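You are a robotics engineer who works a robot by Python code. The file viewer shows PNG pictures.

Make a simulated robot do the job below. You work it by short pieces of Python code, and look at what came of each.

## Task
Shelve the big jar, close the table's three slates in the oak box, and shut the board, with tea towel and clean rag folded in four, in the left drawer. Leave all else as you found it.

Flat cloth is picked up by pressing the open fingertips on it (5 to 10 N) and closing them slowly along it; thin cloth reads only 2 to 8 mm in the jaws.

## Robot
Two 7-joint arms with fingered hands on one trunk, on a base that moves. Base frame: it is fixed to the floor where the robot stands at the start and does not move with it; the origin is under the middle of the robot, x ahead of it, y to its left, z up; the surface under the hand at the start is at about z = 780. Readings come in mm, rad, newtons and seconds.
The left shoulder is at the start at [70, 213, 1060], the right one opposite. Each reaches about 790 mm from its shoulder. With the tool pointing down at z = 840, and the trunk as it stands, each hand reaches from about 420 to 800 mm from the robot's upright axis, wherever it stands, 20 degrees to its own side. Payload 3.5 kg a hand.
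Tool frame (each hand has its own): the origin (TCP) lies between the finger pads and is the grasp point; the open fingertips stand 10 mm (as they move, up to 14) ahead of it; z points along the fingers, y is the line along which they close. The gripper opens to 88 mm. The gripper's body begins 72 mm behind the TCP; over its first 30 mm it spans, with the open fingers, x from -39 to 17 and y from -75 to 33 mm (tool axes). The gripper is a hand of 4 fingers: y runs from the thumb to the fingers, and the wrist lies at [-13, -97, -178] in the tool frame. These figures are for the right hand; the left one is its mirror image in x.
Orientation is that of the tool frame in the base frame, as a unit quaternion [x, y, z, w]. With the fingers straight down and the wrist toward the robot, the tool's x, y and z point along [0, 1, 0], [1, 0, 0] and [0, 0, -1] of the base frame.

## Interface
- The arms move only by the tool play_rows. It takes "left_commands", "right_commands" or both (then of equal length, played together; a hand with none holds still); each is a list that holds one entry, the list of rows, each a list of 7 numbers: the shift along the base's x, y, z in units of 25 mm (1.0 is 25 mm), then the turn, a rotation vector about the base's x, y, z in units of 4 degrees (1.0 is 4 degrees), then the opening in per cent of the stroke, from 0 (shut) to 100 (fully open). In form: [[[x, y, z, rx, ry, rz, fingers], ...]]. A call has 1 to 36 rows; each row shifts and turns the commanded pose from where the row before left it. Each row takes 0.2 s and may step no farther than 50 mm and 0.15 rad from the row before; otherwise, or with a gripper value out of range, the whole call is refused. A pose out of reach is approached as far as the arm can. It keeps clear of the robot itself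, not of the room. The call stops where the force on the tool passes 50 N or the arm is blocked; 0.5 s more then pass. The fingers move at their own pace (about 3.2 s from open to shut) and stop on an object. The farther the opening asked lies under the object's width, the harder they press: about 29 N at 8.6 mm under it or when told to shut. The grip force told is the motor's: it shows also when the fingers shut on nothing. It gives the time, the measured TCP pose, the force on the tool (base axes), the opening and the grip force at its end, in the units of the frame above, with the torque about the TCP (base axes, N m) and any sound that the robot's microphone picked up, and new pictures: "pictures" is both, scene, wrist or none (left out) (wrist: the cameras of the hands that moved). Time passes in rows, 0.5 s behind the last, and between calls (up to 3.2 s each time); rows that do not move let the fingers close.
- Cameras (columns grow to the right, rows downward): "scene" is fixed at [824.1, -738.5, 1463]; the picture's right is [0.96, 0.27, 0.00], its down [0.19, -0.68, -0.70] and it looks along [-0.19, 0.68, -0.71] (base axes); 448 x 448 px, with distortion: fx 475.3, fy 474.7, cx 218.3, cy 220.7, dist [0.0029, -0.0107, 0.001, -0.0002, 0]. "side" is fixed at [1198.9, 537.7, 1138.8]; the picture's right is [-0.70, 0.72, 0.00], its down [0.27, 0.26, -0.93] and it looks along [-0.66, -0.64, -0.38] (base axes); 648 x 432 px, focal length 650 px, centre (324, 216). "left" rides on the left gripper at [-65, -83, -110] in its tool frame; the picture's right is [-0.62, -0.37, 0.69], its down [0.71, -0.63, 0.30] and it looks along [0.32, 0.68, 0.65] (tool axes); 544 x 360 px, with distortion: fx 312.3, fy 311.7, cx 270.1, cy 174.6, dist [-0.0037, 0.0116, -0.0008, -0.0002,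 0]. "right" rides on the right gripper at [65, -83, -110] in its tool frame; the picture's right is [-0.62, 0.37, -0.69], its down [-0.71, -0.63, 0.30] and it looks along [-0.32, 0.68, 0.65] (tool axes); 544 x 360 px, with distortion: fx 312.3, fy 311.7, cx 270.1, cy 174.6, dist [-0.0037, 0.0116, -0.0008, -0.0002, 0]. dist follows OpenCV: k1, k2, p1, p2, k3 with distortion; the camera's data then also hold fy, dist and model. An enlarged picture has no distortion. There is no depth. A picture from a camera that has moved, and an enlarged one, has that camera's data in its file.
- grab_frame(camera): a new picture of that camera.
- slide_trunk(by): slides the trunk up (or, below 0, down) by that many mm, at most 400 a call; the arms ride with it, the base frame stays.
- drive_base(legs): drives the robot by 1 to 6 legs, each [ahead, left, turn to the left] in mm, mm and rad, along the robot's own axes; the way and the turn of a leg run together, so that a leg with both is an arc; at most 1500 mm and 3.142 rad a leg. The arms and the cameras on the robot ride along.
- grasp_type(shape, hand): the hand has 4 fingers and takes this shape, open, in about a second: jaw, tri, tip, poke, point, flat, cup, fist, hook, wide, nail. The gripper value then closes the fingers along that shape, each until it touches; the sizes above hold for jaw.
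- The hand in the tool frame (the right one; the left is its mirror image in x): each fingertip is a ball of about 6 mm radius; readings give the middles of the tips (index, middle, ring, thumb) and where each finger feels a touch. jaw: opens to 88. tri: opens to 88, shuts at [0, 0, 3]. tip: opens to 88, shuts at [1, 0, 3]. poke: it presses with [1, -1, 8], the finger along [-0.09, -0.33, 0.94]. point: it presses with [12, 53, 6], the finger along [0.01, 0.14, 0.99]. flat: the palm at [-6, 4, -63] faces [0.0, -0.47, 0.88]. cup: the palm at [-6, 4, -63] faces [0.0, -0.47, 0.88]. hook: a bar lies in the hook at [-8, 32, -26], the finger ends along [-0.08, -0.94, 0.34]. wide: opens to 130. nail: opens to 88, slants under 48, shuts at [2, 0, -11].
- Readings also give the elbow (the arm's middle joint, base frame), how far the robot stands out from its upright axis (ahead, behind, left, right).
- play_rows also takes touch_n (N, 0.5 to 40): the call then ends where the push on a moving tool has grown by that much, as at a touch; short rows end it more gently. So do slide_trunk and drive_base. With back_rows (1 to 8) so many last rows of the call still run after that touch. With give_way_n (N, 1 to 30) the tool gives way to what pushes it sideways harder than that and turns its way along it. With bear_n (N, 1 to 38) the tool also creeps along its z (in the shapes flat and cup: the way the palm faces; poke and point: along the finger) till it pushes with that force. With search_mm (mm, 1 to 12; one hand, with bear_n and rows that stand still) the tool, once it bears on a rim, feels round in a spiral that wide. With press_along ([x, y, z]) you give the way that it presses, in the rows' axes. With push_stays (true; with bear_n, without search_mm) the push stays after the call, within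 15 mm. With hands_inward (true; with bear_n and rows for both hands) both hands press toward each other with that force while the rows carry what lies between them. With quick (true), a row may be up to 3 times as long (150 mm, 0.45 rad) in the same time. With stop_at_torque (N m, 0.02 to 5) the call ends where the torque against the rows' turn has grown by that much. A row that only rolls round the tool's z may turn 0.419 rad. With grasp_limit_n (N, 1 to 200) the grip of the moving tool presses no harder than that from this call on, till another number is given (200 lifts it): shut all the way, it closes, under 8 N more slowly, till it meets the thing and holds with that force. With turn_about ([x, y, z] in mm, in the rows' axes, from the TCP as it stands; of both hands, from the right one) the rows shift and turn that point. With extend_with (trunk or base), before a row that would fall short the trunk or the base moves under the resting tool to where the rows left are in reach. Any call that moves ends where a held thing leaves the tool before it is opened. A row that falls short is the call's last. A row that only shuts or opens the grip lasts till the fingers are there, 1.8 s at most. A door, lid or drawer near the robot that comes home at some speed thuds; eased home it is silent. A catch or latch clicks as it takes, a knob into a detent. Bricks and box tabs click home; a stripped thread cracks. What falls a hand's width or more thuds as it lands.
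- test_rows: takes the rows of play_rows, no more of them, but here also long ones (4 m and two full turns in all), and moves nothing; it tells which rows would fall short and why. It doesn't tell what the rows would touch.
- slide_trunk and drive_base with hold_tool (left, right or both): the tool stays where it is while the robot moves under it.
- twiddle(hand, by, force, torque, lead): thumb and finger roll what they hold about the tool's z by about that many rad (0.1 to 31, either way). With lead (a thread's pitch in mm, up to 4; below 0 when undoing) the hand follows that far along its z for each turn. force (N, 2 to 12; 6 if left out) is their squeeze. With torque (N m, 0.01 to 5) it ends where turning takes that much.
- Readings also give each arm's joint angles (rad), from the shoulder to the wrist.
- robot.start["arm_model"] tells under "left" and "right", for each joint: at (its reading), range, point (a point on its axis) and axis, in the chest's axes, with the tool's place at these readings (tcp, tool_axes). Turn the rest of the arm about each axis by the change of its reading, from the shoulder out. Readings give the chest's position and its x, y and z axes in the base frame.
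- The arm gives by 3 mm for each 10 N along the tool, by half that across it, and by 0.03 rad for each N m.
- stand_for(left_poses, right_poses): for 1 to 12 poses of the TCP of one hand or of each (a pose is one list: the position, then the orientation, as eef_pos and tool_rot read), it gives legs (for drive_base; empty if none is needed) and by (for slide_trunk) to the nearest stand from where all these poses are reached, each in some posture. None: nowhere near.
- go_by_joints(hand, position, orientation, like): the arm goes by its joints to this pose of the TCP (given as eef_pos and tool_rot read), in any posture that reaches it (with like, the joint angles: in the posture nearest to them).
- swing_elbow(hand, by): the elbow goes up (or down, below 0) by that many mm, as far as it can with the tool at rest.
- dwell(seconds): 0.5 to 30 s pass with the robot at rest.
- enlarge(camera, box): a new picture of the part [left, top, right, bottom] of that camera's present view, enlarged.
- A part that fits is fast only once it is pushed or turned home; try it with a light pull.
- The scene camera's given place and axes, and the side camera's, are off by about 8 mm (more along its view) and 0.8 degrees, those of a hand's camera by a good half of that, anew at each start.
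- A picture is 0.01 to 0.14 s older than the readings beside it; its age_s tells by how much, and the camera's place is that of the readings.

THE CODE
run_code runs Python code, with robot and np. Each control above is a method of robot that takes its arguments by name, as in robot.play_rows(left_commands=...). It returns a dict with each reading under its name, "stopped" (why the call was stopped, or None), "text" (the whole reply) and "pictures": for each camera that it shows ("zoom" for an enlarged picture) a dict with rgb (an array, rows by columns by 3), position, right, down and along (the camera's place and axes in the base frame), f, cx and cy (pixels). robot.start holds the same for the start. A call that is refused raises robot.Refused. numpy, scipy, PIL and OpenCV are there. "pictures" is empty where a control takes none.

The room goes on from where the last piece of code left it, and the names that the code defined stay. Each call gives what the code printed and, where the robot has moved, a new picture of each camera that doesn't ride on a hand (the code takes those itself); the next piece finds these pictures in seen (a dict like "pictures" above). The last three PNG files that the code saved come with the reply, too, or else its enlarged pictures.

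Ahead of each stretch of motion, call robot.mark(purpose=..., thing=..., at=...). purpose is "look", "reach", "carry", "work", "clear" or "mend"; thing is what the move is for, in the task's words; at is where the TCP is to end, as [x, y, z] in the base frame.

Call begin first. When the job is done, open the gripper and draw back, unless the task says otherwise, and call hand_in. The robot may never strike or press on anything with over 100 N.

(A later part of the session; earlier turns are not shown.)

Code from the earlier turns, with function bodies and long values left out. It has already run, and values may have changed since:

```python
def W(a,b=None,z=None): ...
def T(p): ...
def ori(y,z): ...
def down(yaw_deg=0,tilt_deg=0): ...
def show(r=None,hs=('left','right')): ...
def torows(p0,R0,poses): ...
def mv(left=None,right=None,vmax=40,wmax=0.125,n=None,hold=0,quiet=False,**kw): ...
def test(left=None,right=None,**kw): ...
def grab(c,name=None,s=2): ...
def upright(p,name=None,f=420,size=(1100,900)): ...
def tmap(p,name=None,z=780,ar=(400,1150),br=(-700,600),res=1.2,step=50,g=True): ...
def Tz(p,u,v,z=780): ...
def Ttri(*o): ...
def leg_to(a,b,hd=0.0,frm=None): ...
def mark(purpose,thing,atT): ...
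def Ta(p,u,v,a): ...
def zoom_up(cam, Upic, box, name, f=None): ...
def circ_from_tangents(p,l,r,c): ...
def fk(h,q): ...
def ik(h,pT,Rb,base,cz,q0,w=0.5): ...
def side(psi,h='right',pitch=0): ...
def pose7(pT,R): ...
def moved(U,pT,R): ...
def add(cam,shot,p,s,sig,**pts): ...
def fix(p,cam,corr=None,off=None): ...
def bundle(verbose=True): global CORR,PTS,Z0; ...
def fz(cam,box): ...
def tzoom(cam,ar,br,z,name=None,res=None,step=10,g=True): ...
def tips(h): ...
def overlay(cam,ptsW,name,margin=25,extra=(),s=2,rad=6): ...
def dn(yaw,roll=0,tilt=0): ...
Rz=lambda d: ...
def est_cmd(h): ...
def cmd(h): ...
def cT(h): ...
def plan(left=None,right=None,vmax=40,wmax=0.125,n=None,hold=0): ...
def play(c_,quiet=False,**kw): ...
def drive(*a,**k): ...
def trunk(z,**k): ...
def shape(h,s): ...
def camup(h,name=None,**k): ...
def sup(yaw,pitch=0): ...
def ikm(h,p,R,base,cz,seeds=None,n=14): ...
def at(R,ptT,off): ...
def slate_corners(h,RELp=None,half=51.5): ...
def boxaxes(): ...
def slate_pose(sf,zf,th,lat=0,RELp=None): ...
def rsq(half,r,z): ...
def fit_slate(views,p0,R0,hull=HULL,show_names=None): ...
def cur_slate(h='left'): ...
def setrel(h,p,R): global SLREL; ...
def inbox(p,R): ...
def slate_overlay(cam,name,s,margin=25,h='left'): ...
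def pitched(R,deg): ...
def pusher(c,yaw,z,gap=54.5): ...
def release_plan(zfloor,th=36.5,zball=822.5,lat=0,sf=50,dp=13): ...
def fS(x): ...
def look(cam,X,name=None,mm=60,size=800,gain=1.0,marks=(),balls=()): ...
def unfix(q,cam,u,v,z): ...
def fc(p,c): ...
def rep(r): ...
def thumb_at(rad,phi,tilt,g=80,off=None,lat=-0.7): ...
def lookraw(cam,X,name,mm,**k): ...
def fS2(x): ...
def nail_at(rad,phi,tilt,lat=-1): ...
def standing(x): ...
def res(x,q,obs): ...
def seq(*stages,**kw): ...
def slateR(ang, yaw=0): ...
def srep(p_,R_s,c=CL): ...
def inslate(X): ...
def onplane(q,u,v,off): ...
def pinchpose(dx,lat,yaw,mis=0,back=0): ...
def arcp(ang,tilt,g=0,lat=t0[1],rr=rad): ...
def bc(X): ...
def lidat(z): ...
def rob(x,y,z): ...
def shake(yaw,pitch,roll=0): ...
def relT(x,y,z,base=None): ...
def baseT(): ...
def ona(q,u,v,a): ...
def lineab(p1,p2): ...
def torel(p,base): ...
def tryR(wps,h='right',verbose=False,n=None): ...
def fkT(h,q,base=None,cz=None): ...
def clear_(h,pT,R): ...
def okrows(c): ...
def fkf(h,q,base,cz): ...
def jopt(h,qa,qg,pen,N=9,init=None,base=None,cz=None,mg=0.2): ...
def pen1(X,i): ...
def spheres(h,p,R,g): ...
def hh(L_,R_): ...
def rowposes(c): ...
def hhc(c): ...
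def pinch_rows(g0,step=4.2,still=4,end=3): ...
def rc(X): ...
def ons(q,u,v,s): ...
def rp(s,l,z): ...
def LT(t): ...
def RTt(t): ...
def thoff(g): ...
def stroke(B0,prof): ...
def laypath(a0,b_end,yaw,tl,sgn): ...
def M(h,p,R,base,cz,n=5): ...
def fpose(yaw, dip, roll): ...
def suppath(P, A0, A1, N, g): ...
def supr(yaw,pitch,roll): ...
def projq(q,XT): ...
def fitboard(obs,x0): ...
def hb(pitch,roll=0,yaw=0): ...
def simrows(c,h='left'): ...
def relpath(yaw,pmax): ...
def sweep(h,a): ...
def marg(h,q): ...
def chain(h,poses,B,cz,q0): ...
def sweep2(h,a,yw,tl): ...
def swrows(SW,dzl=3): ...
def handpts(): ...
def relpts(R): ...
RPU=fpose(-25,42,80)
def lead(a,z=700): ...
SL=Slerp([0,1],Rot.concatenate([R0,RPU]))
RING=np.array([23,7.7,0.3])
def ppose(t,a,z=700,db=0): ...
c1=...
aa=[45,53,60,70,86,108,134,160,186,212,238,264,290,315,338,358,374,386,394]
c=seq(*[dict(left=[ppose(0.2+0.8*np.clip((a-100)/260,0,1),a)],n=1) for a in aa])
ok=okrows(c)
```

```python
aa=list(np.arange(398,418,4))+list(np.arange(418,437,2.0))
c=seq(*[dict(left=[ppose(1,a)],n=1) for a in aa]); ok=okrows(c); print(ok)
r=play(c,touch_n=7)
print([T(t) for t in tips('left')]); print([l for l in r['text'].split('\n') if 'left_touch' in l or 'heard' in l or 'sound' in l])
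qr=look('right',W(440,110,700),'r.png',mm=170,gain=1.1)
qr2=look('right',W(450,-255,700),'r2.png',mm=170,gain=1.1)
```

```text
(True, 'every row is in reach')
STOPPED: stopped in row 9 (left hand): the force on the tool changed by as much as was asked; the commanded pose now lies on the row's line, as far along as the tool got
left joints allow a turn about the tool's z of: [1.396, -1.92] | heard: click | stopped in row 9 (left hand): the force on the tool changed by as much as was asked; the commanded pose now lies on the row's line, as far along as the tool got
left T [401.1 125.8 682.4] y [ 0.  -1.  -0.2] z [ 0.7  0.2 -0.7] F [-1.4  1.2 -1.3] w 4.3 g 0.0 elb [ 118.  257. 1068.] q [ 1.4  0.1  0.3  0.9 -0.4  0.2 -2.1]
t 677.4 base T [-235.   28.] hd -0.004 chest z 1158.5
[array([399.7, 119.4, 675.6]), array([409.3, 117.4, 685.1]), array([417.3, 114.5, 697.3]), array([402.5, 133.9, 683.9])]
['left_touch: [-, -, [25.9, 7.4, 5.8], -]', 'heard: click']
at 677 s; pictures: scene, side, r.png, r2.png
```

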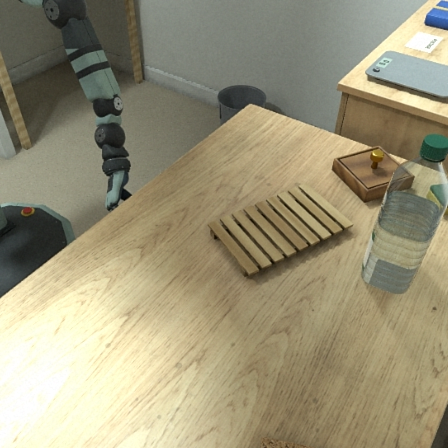

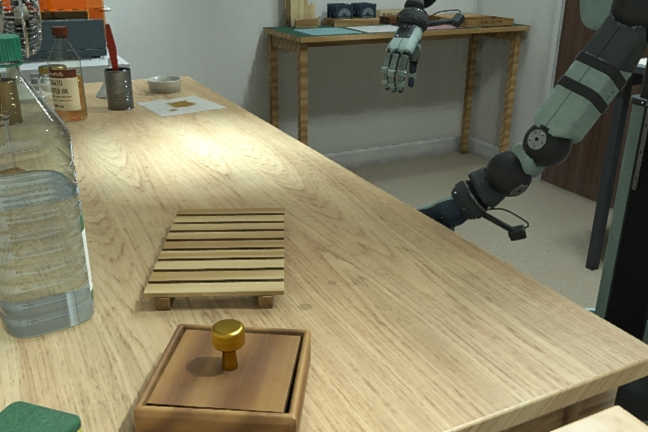

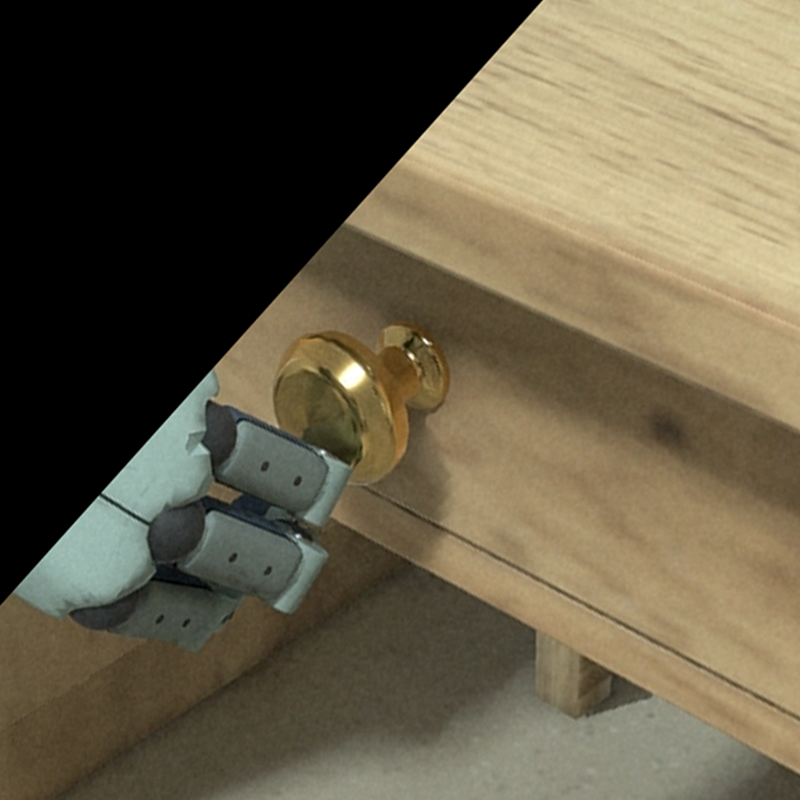

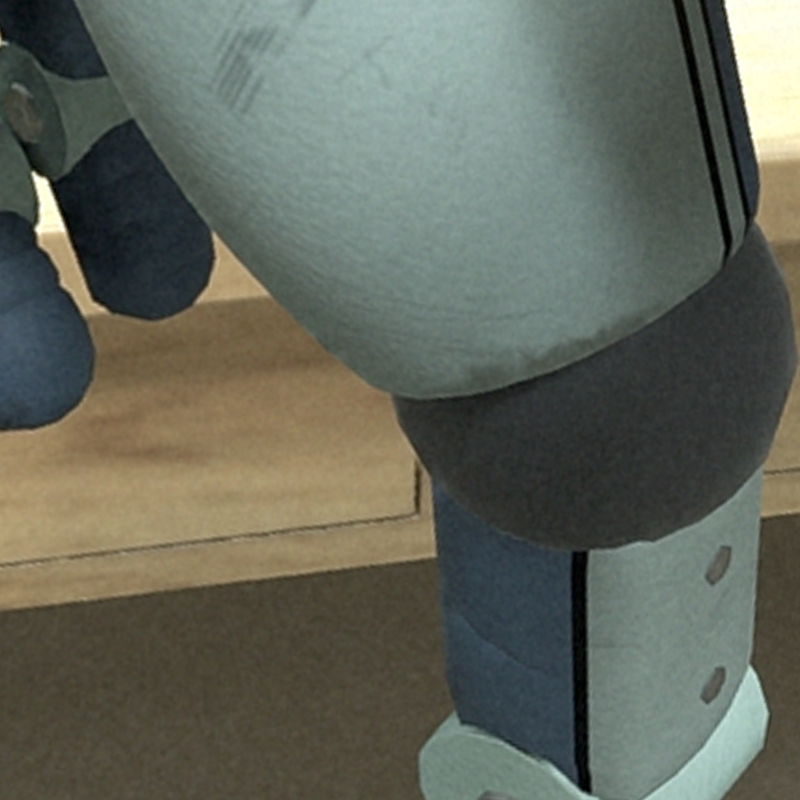

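```python
pL=cT('left'); pR=cT('right')
mark('clear','left drawer: draw back',(250,190,840))
c=plan(left=[(W(pL+[-50,5,5]),RPU,20),(W(300,160,770),SL(0.5),70),(W(250,190,840),down(-70,5),100)],right=[(W(pR),cmd('right')[1],100)],n=14)
ok=okrows(c); print(ok)
if ok[0]:
    r=play(c)
    r=robot.dwell(seconds=1.0); show(r)
    qr=look('right',W(440,110,700),'r.png',mm=200,gain=1.1)
    qb=look('side',W(809,465,800),'box.png',mm=220)
    grab('left','l.png',1.6)
```

```text
(True, 'every row is in reach')
left joints allow a turn about the tool's z of: [2.443, -5.236] | right joints allow a turn about the tool's z of: [4.538, -2.967]
left T [250.7 191.6 842. ] y [ 0.3 -0.9  0.1] z [ 0.  -0.1 -1. ] F [0.6 0.1 0.1] w 86.1 g 0.0 elb [  77.  383. 1254.] q [ 2.1  0.5  0.2  1.8 -0.3 -0.3 -1.5]
right T [ 214.7 -199.5  889.8] y [0.8 0.6 0. ] z [ 0.  0. -1.] F [-0.3 -0.3 -0.1] w 80.6 g 0.0 elb [ -15. -423. 1262.] q [ 2.3  0.9  0.4  2.2  0.3  0.2 -1.2]
t 681.3 base T [-235.   28.] hd -0.004 chest z 1158.7
left T [250.7 191.6 842. ] y [ 0.3 -0.9  0.1] z [ 0.  -0.1 -1. ] F [0.4 0.  0.2] w 86.1 g 0.1 elb [  77.  383. 1254.] q [ 2.1  0.5  0.2  1.8 -0.3 -0.3 -1.5]
right T [ 214.7 -199.5  889.7] y [0.8 0.6 0. ] z [ 0.  0. -1.] F [-0.2 -0.3 -0.1] w 80.6 g 0.0 elb [ -15. -423. 1262.] q [ 2.3  0.9  0.4  2.2  0.3  0.2 -1.2]
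t 682.5 base T [-235.   28.] hd -0.004 chest z 1158.7
at 684 s; pictures: scene, side, r.png, box.png, l.png
```

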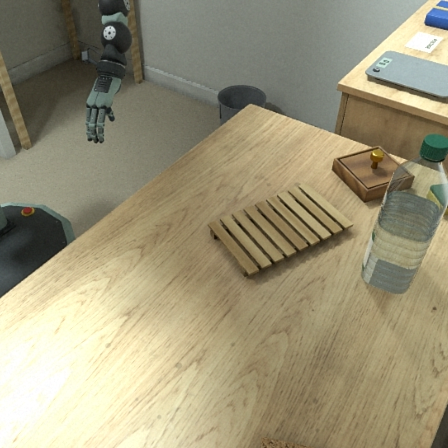

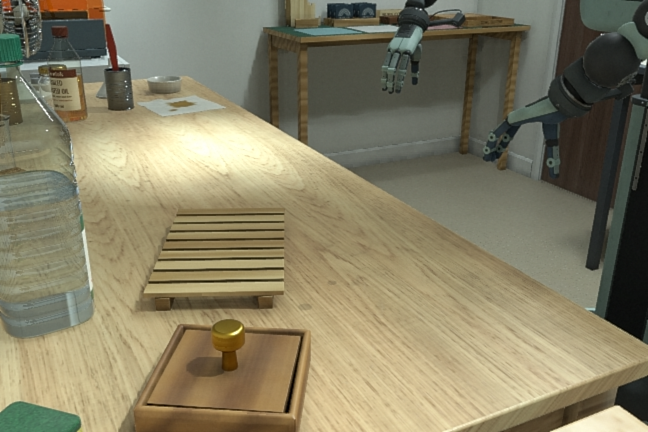

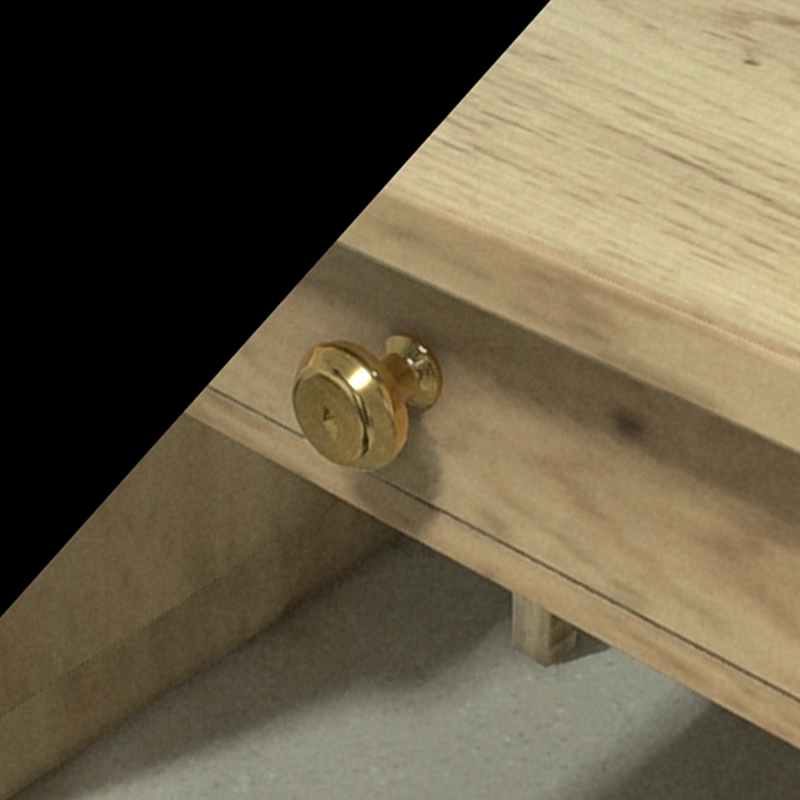

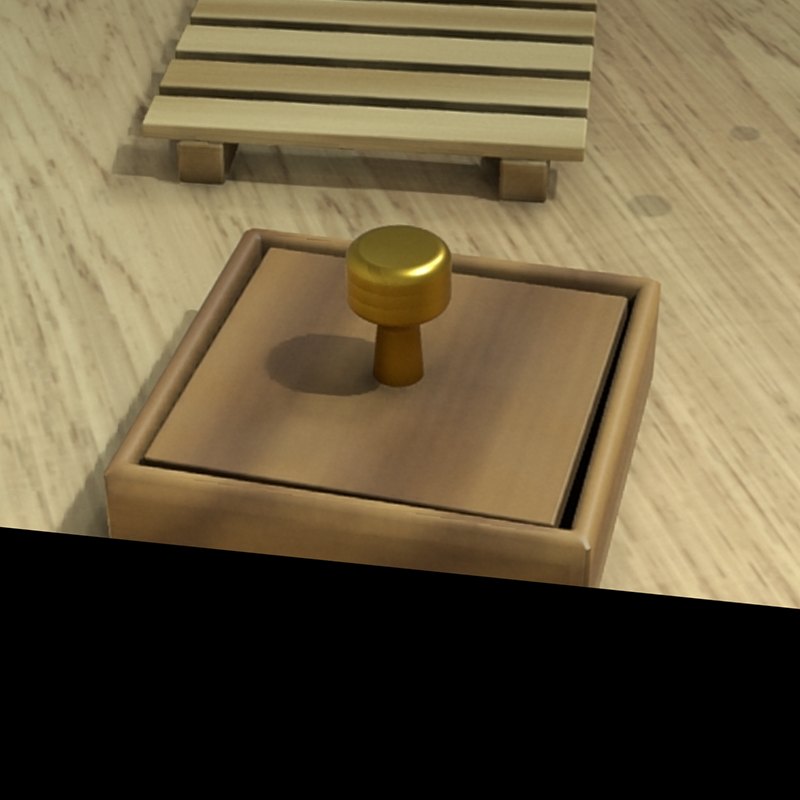

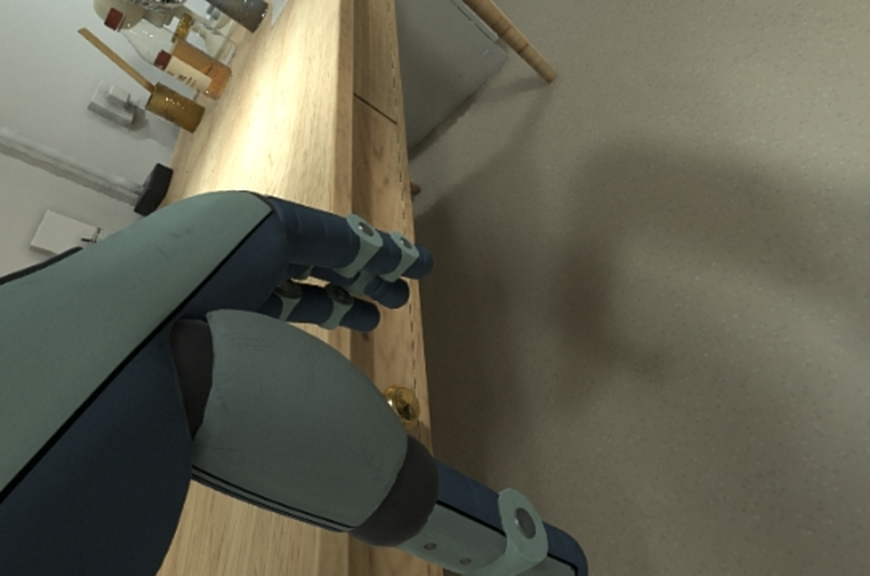

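Request:
hand_in()

```text
Handed in.
```

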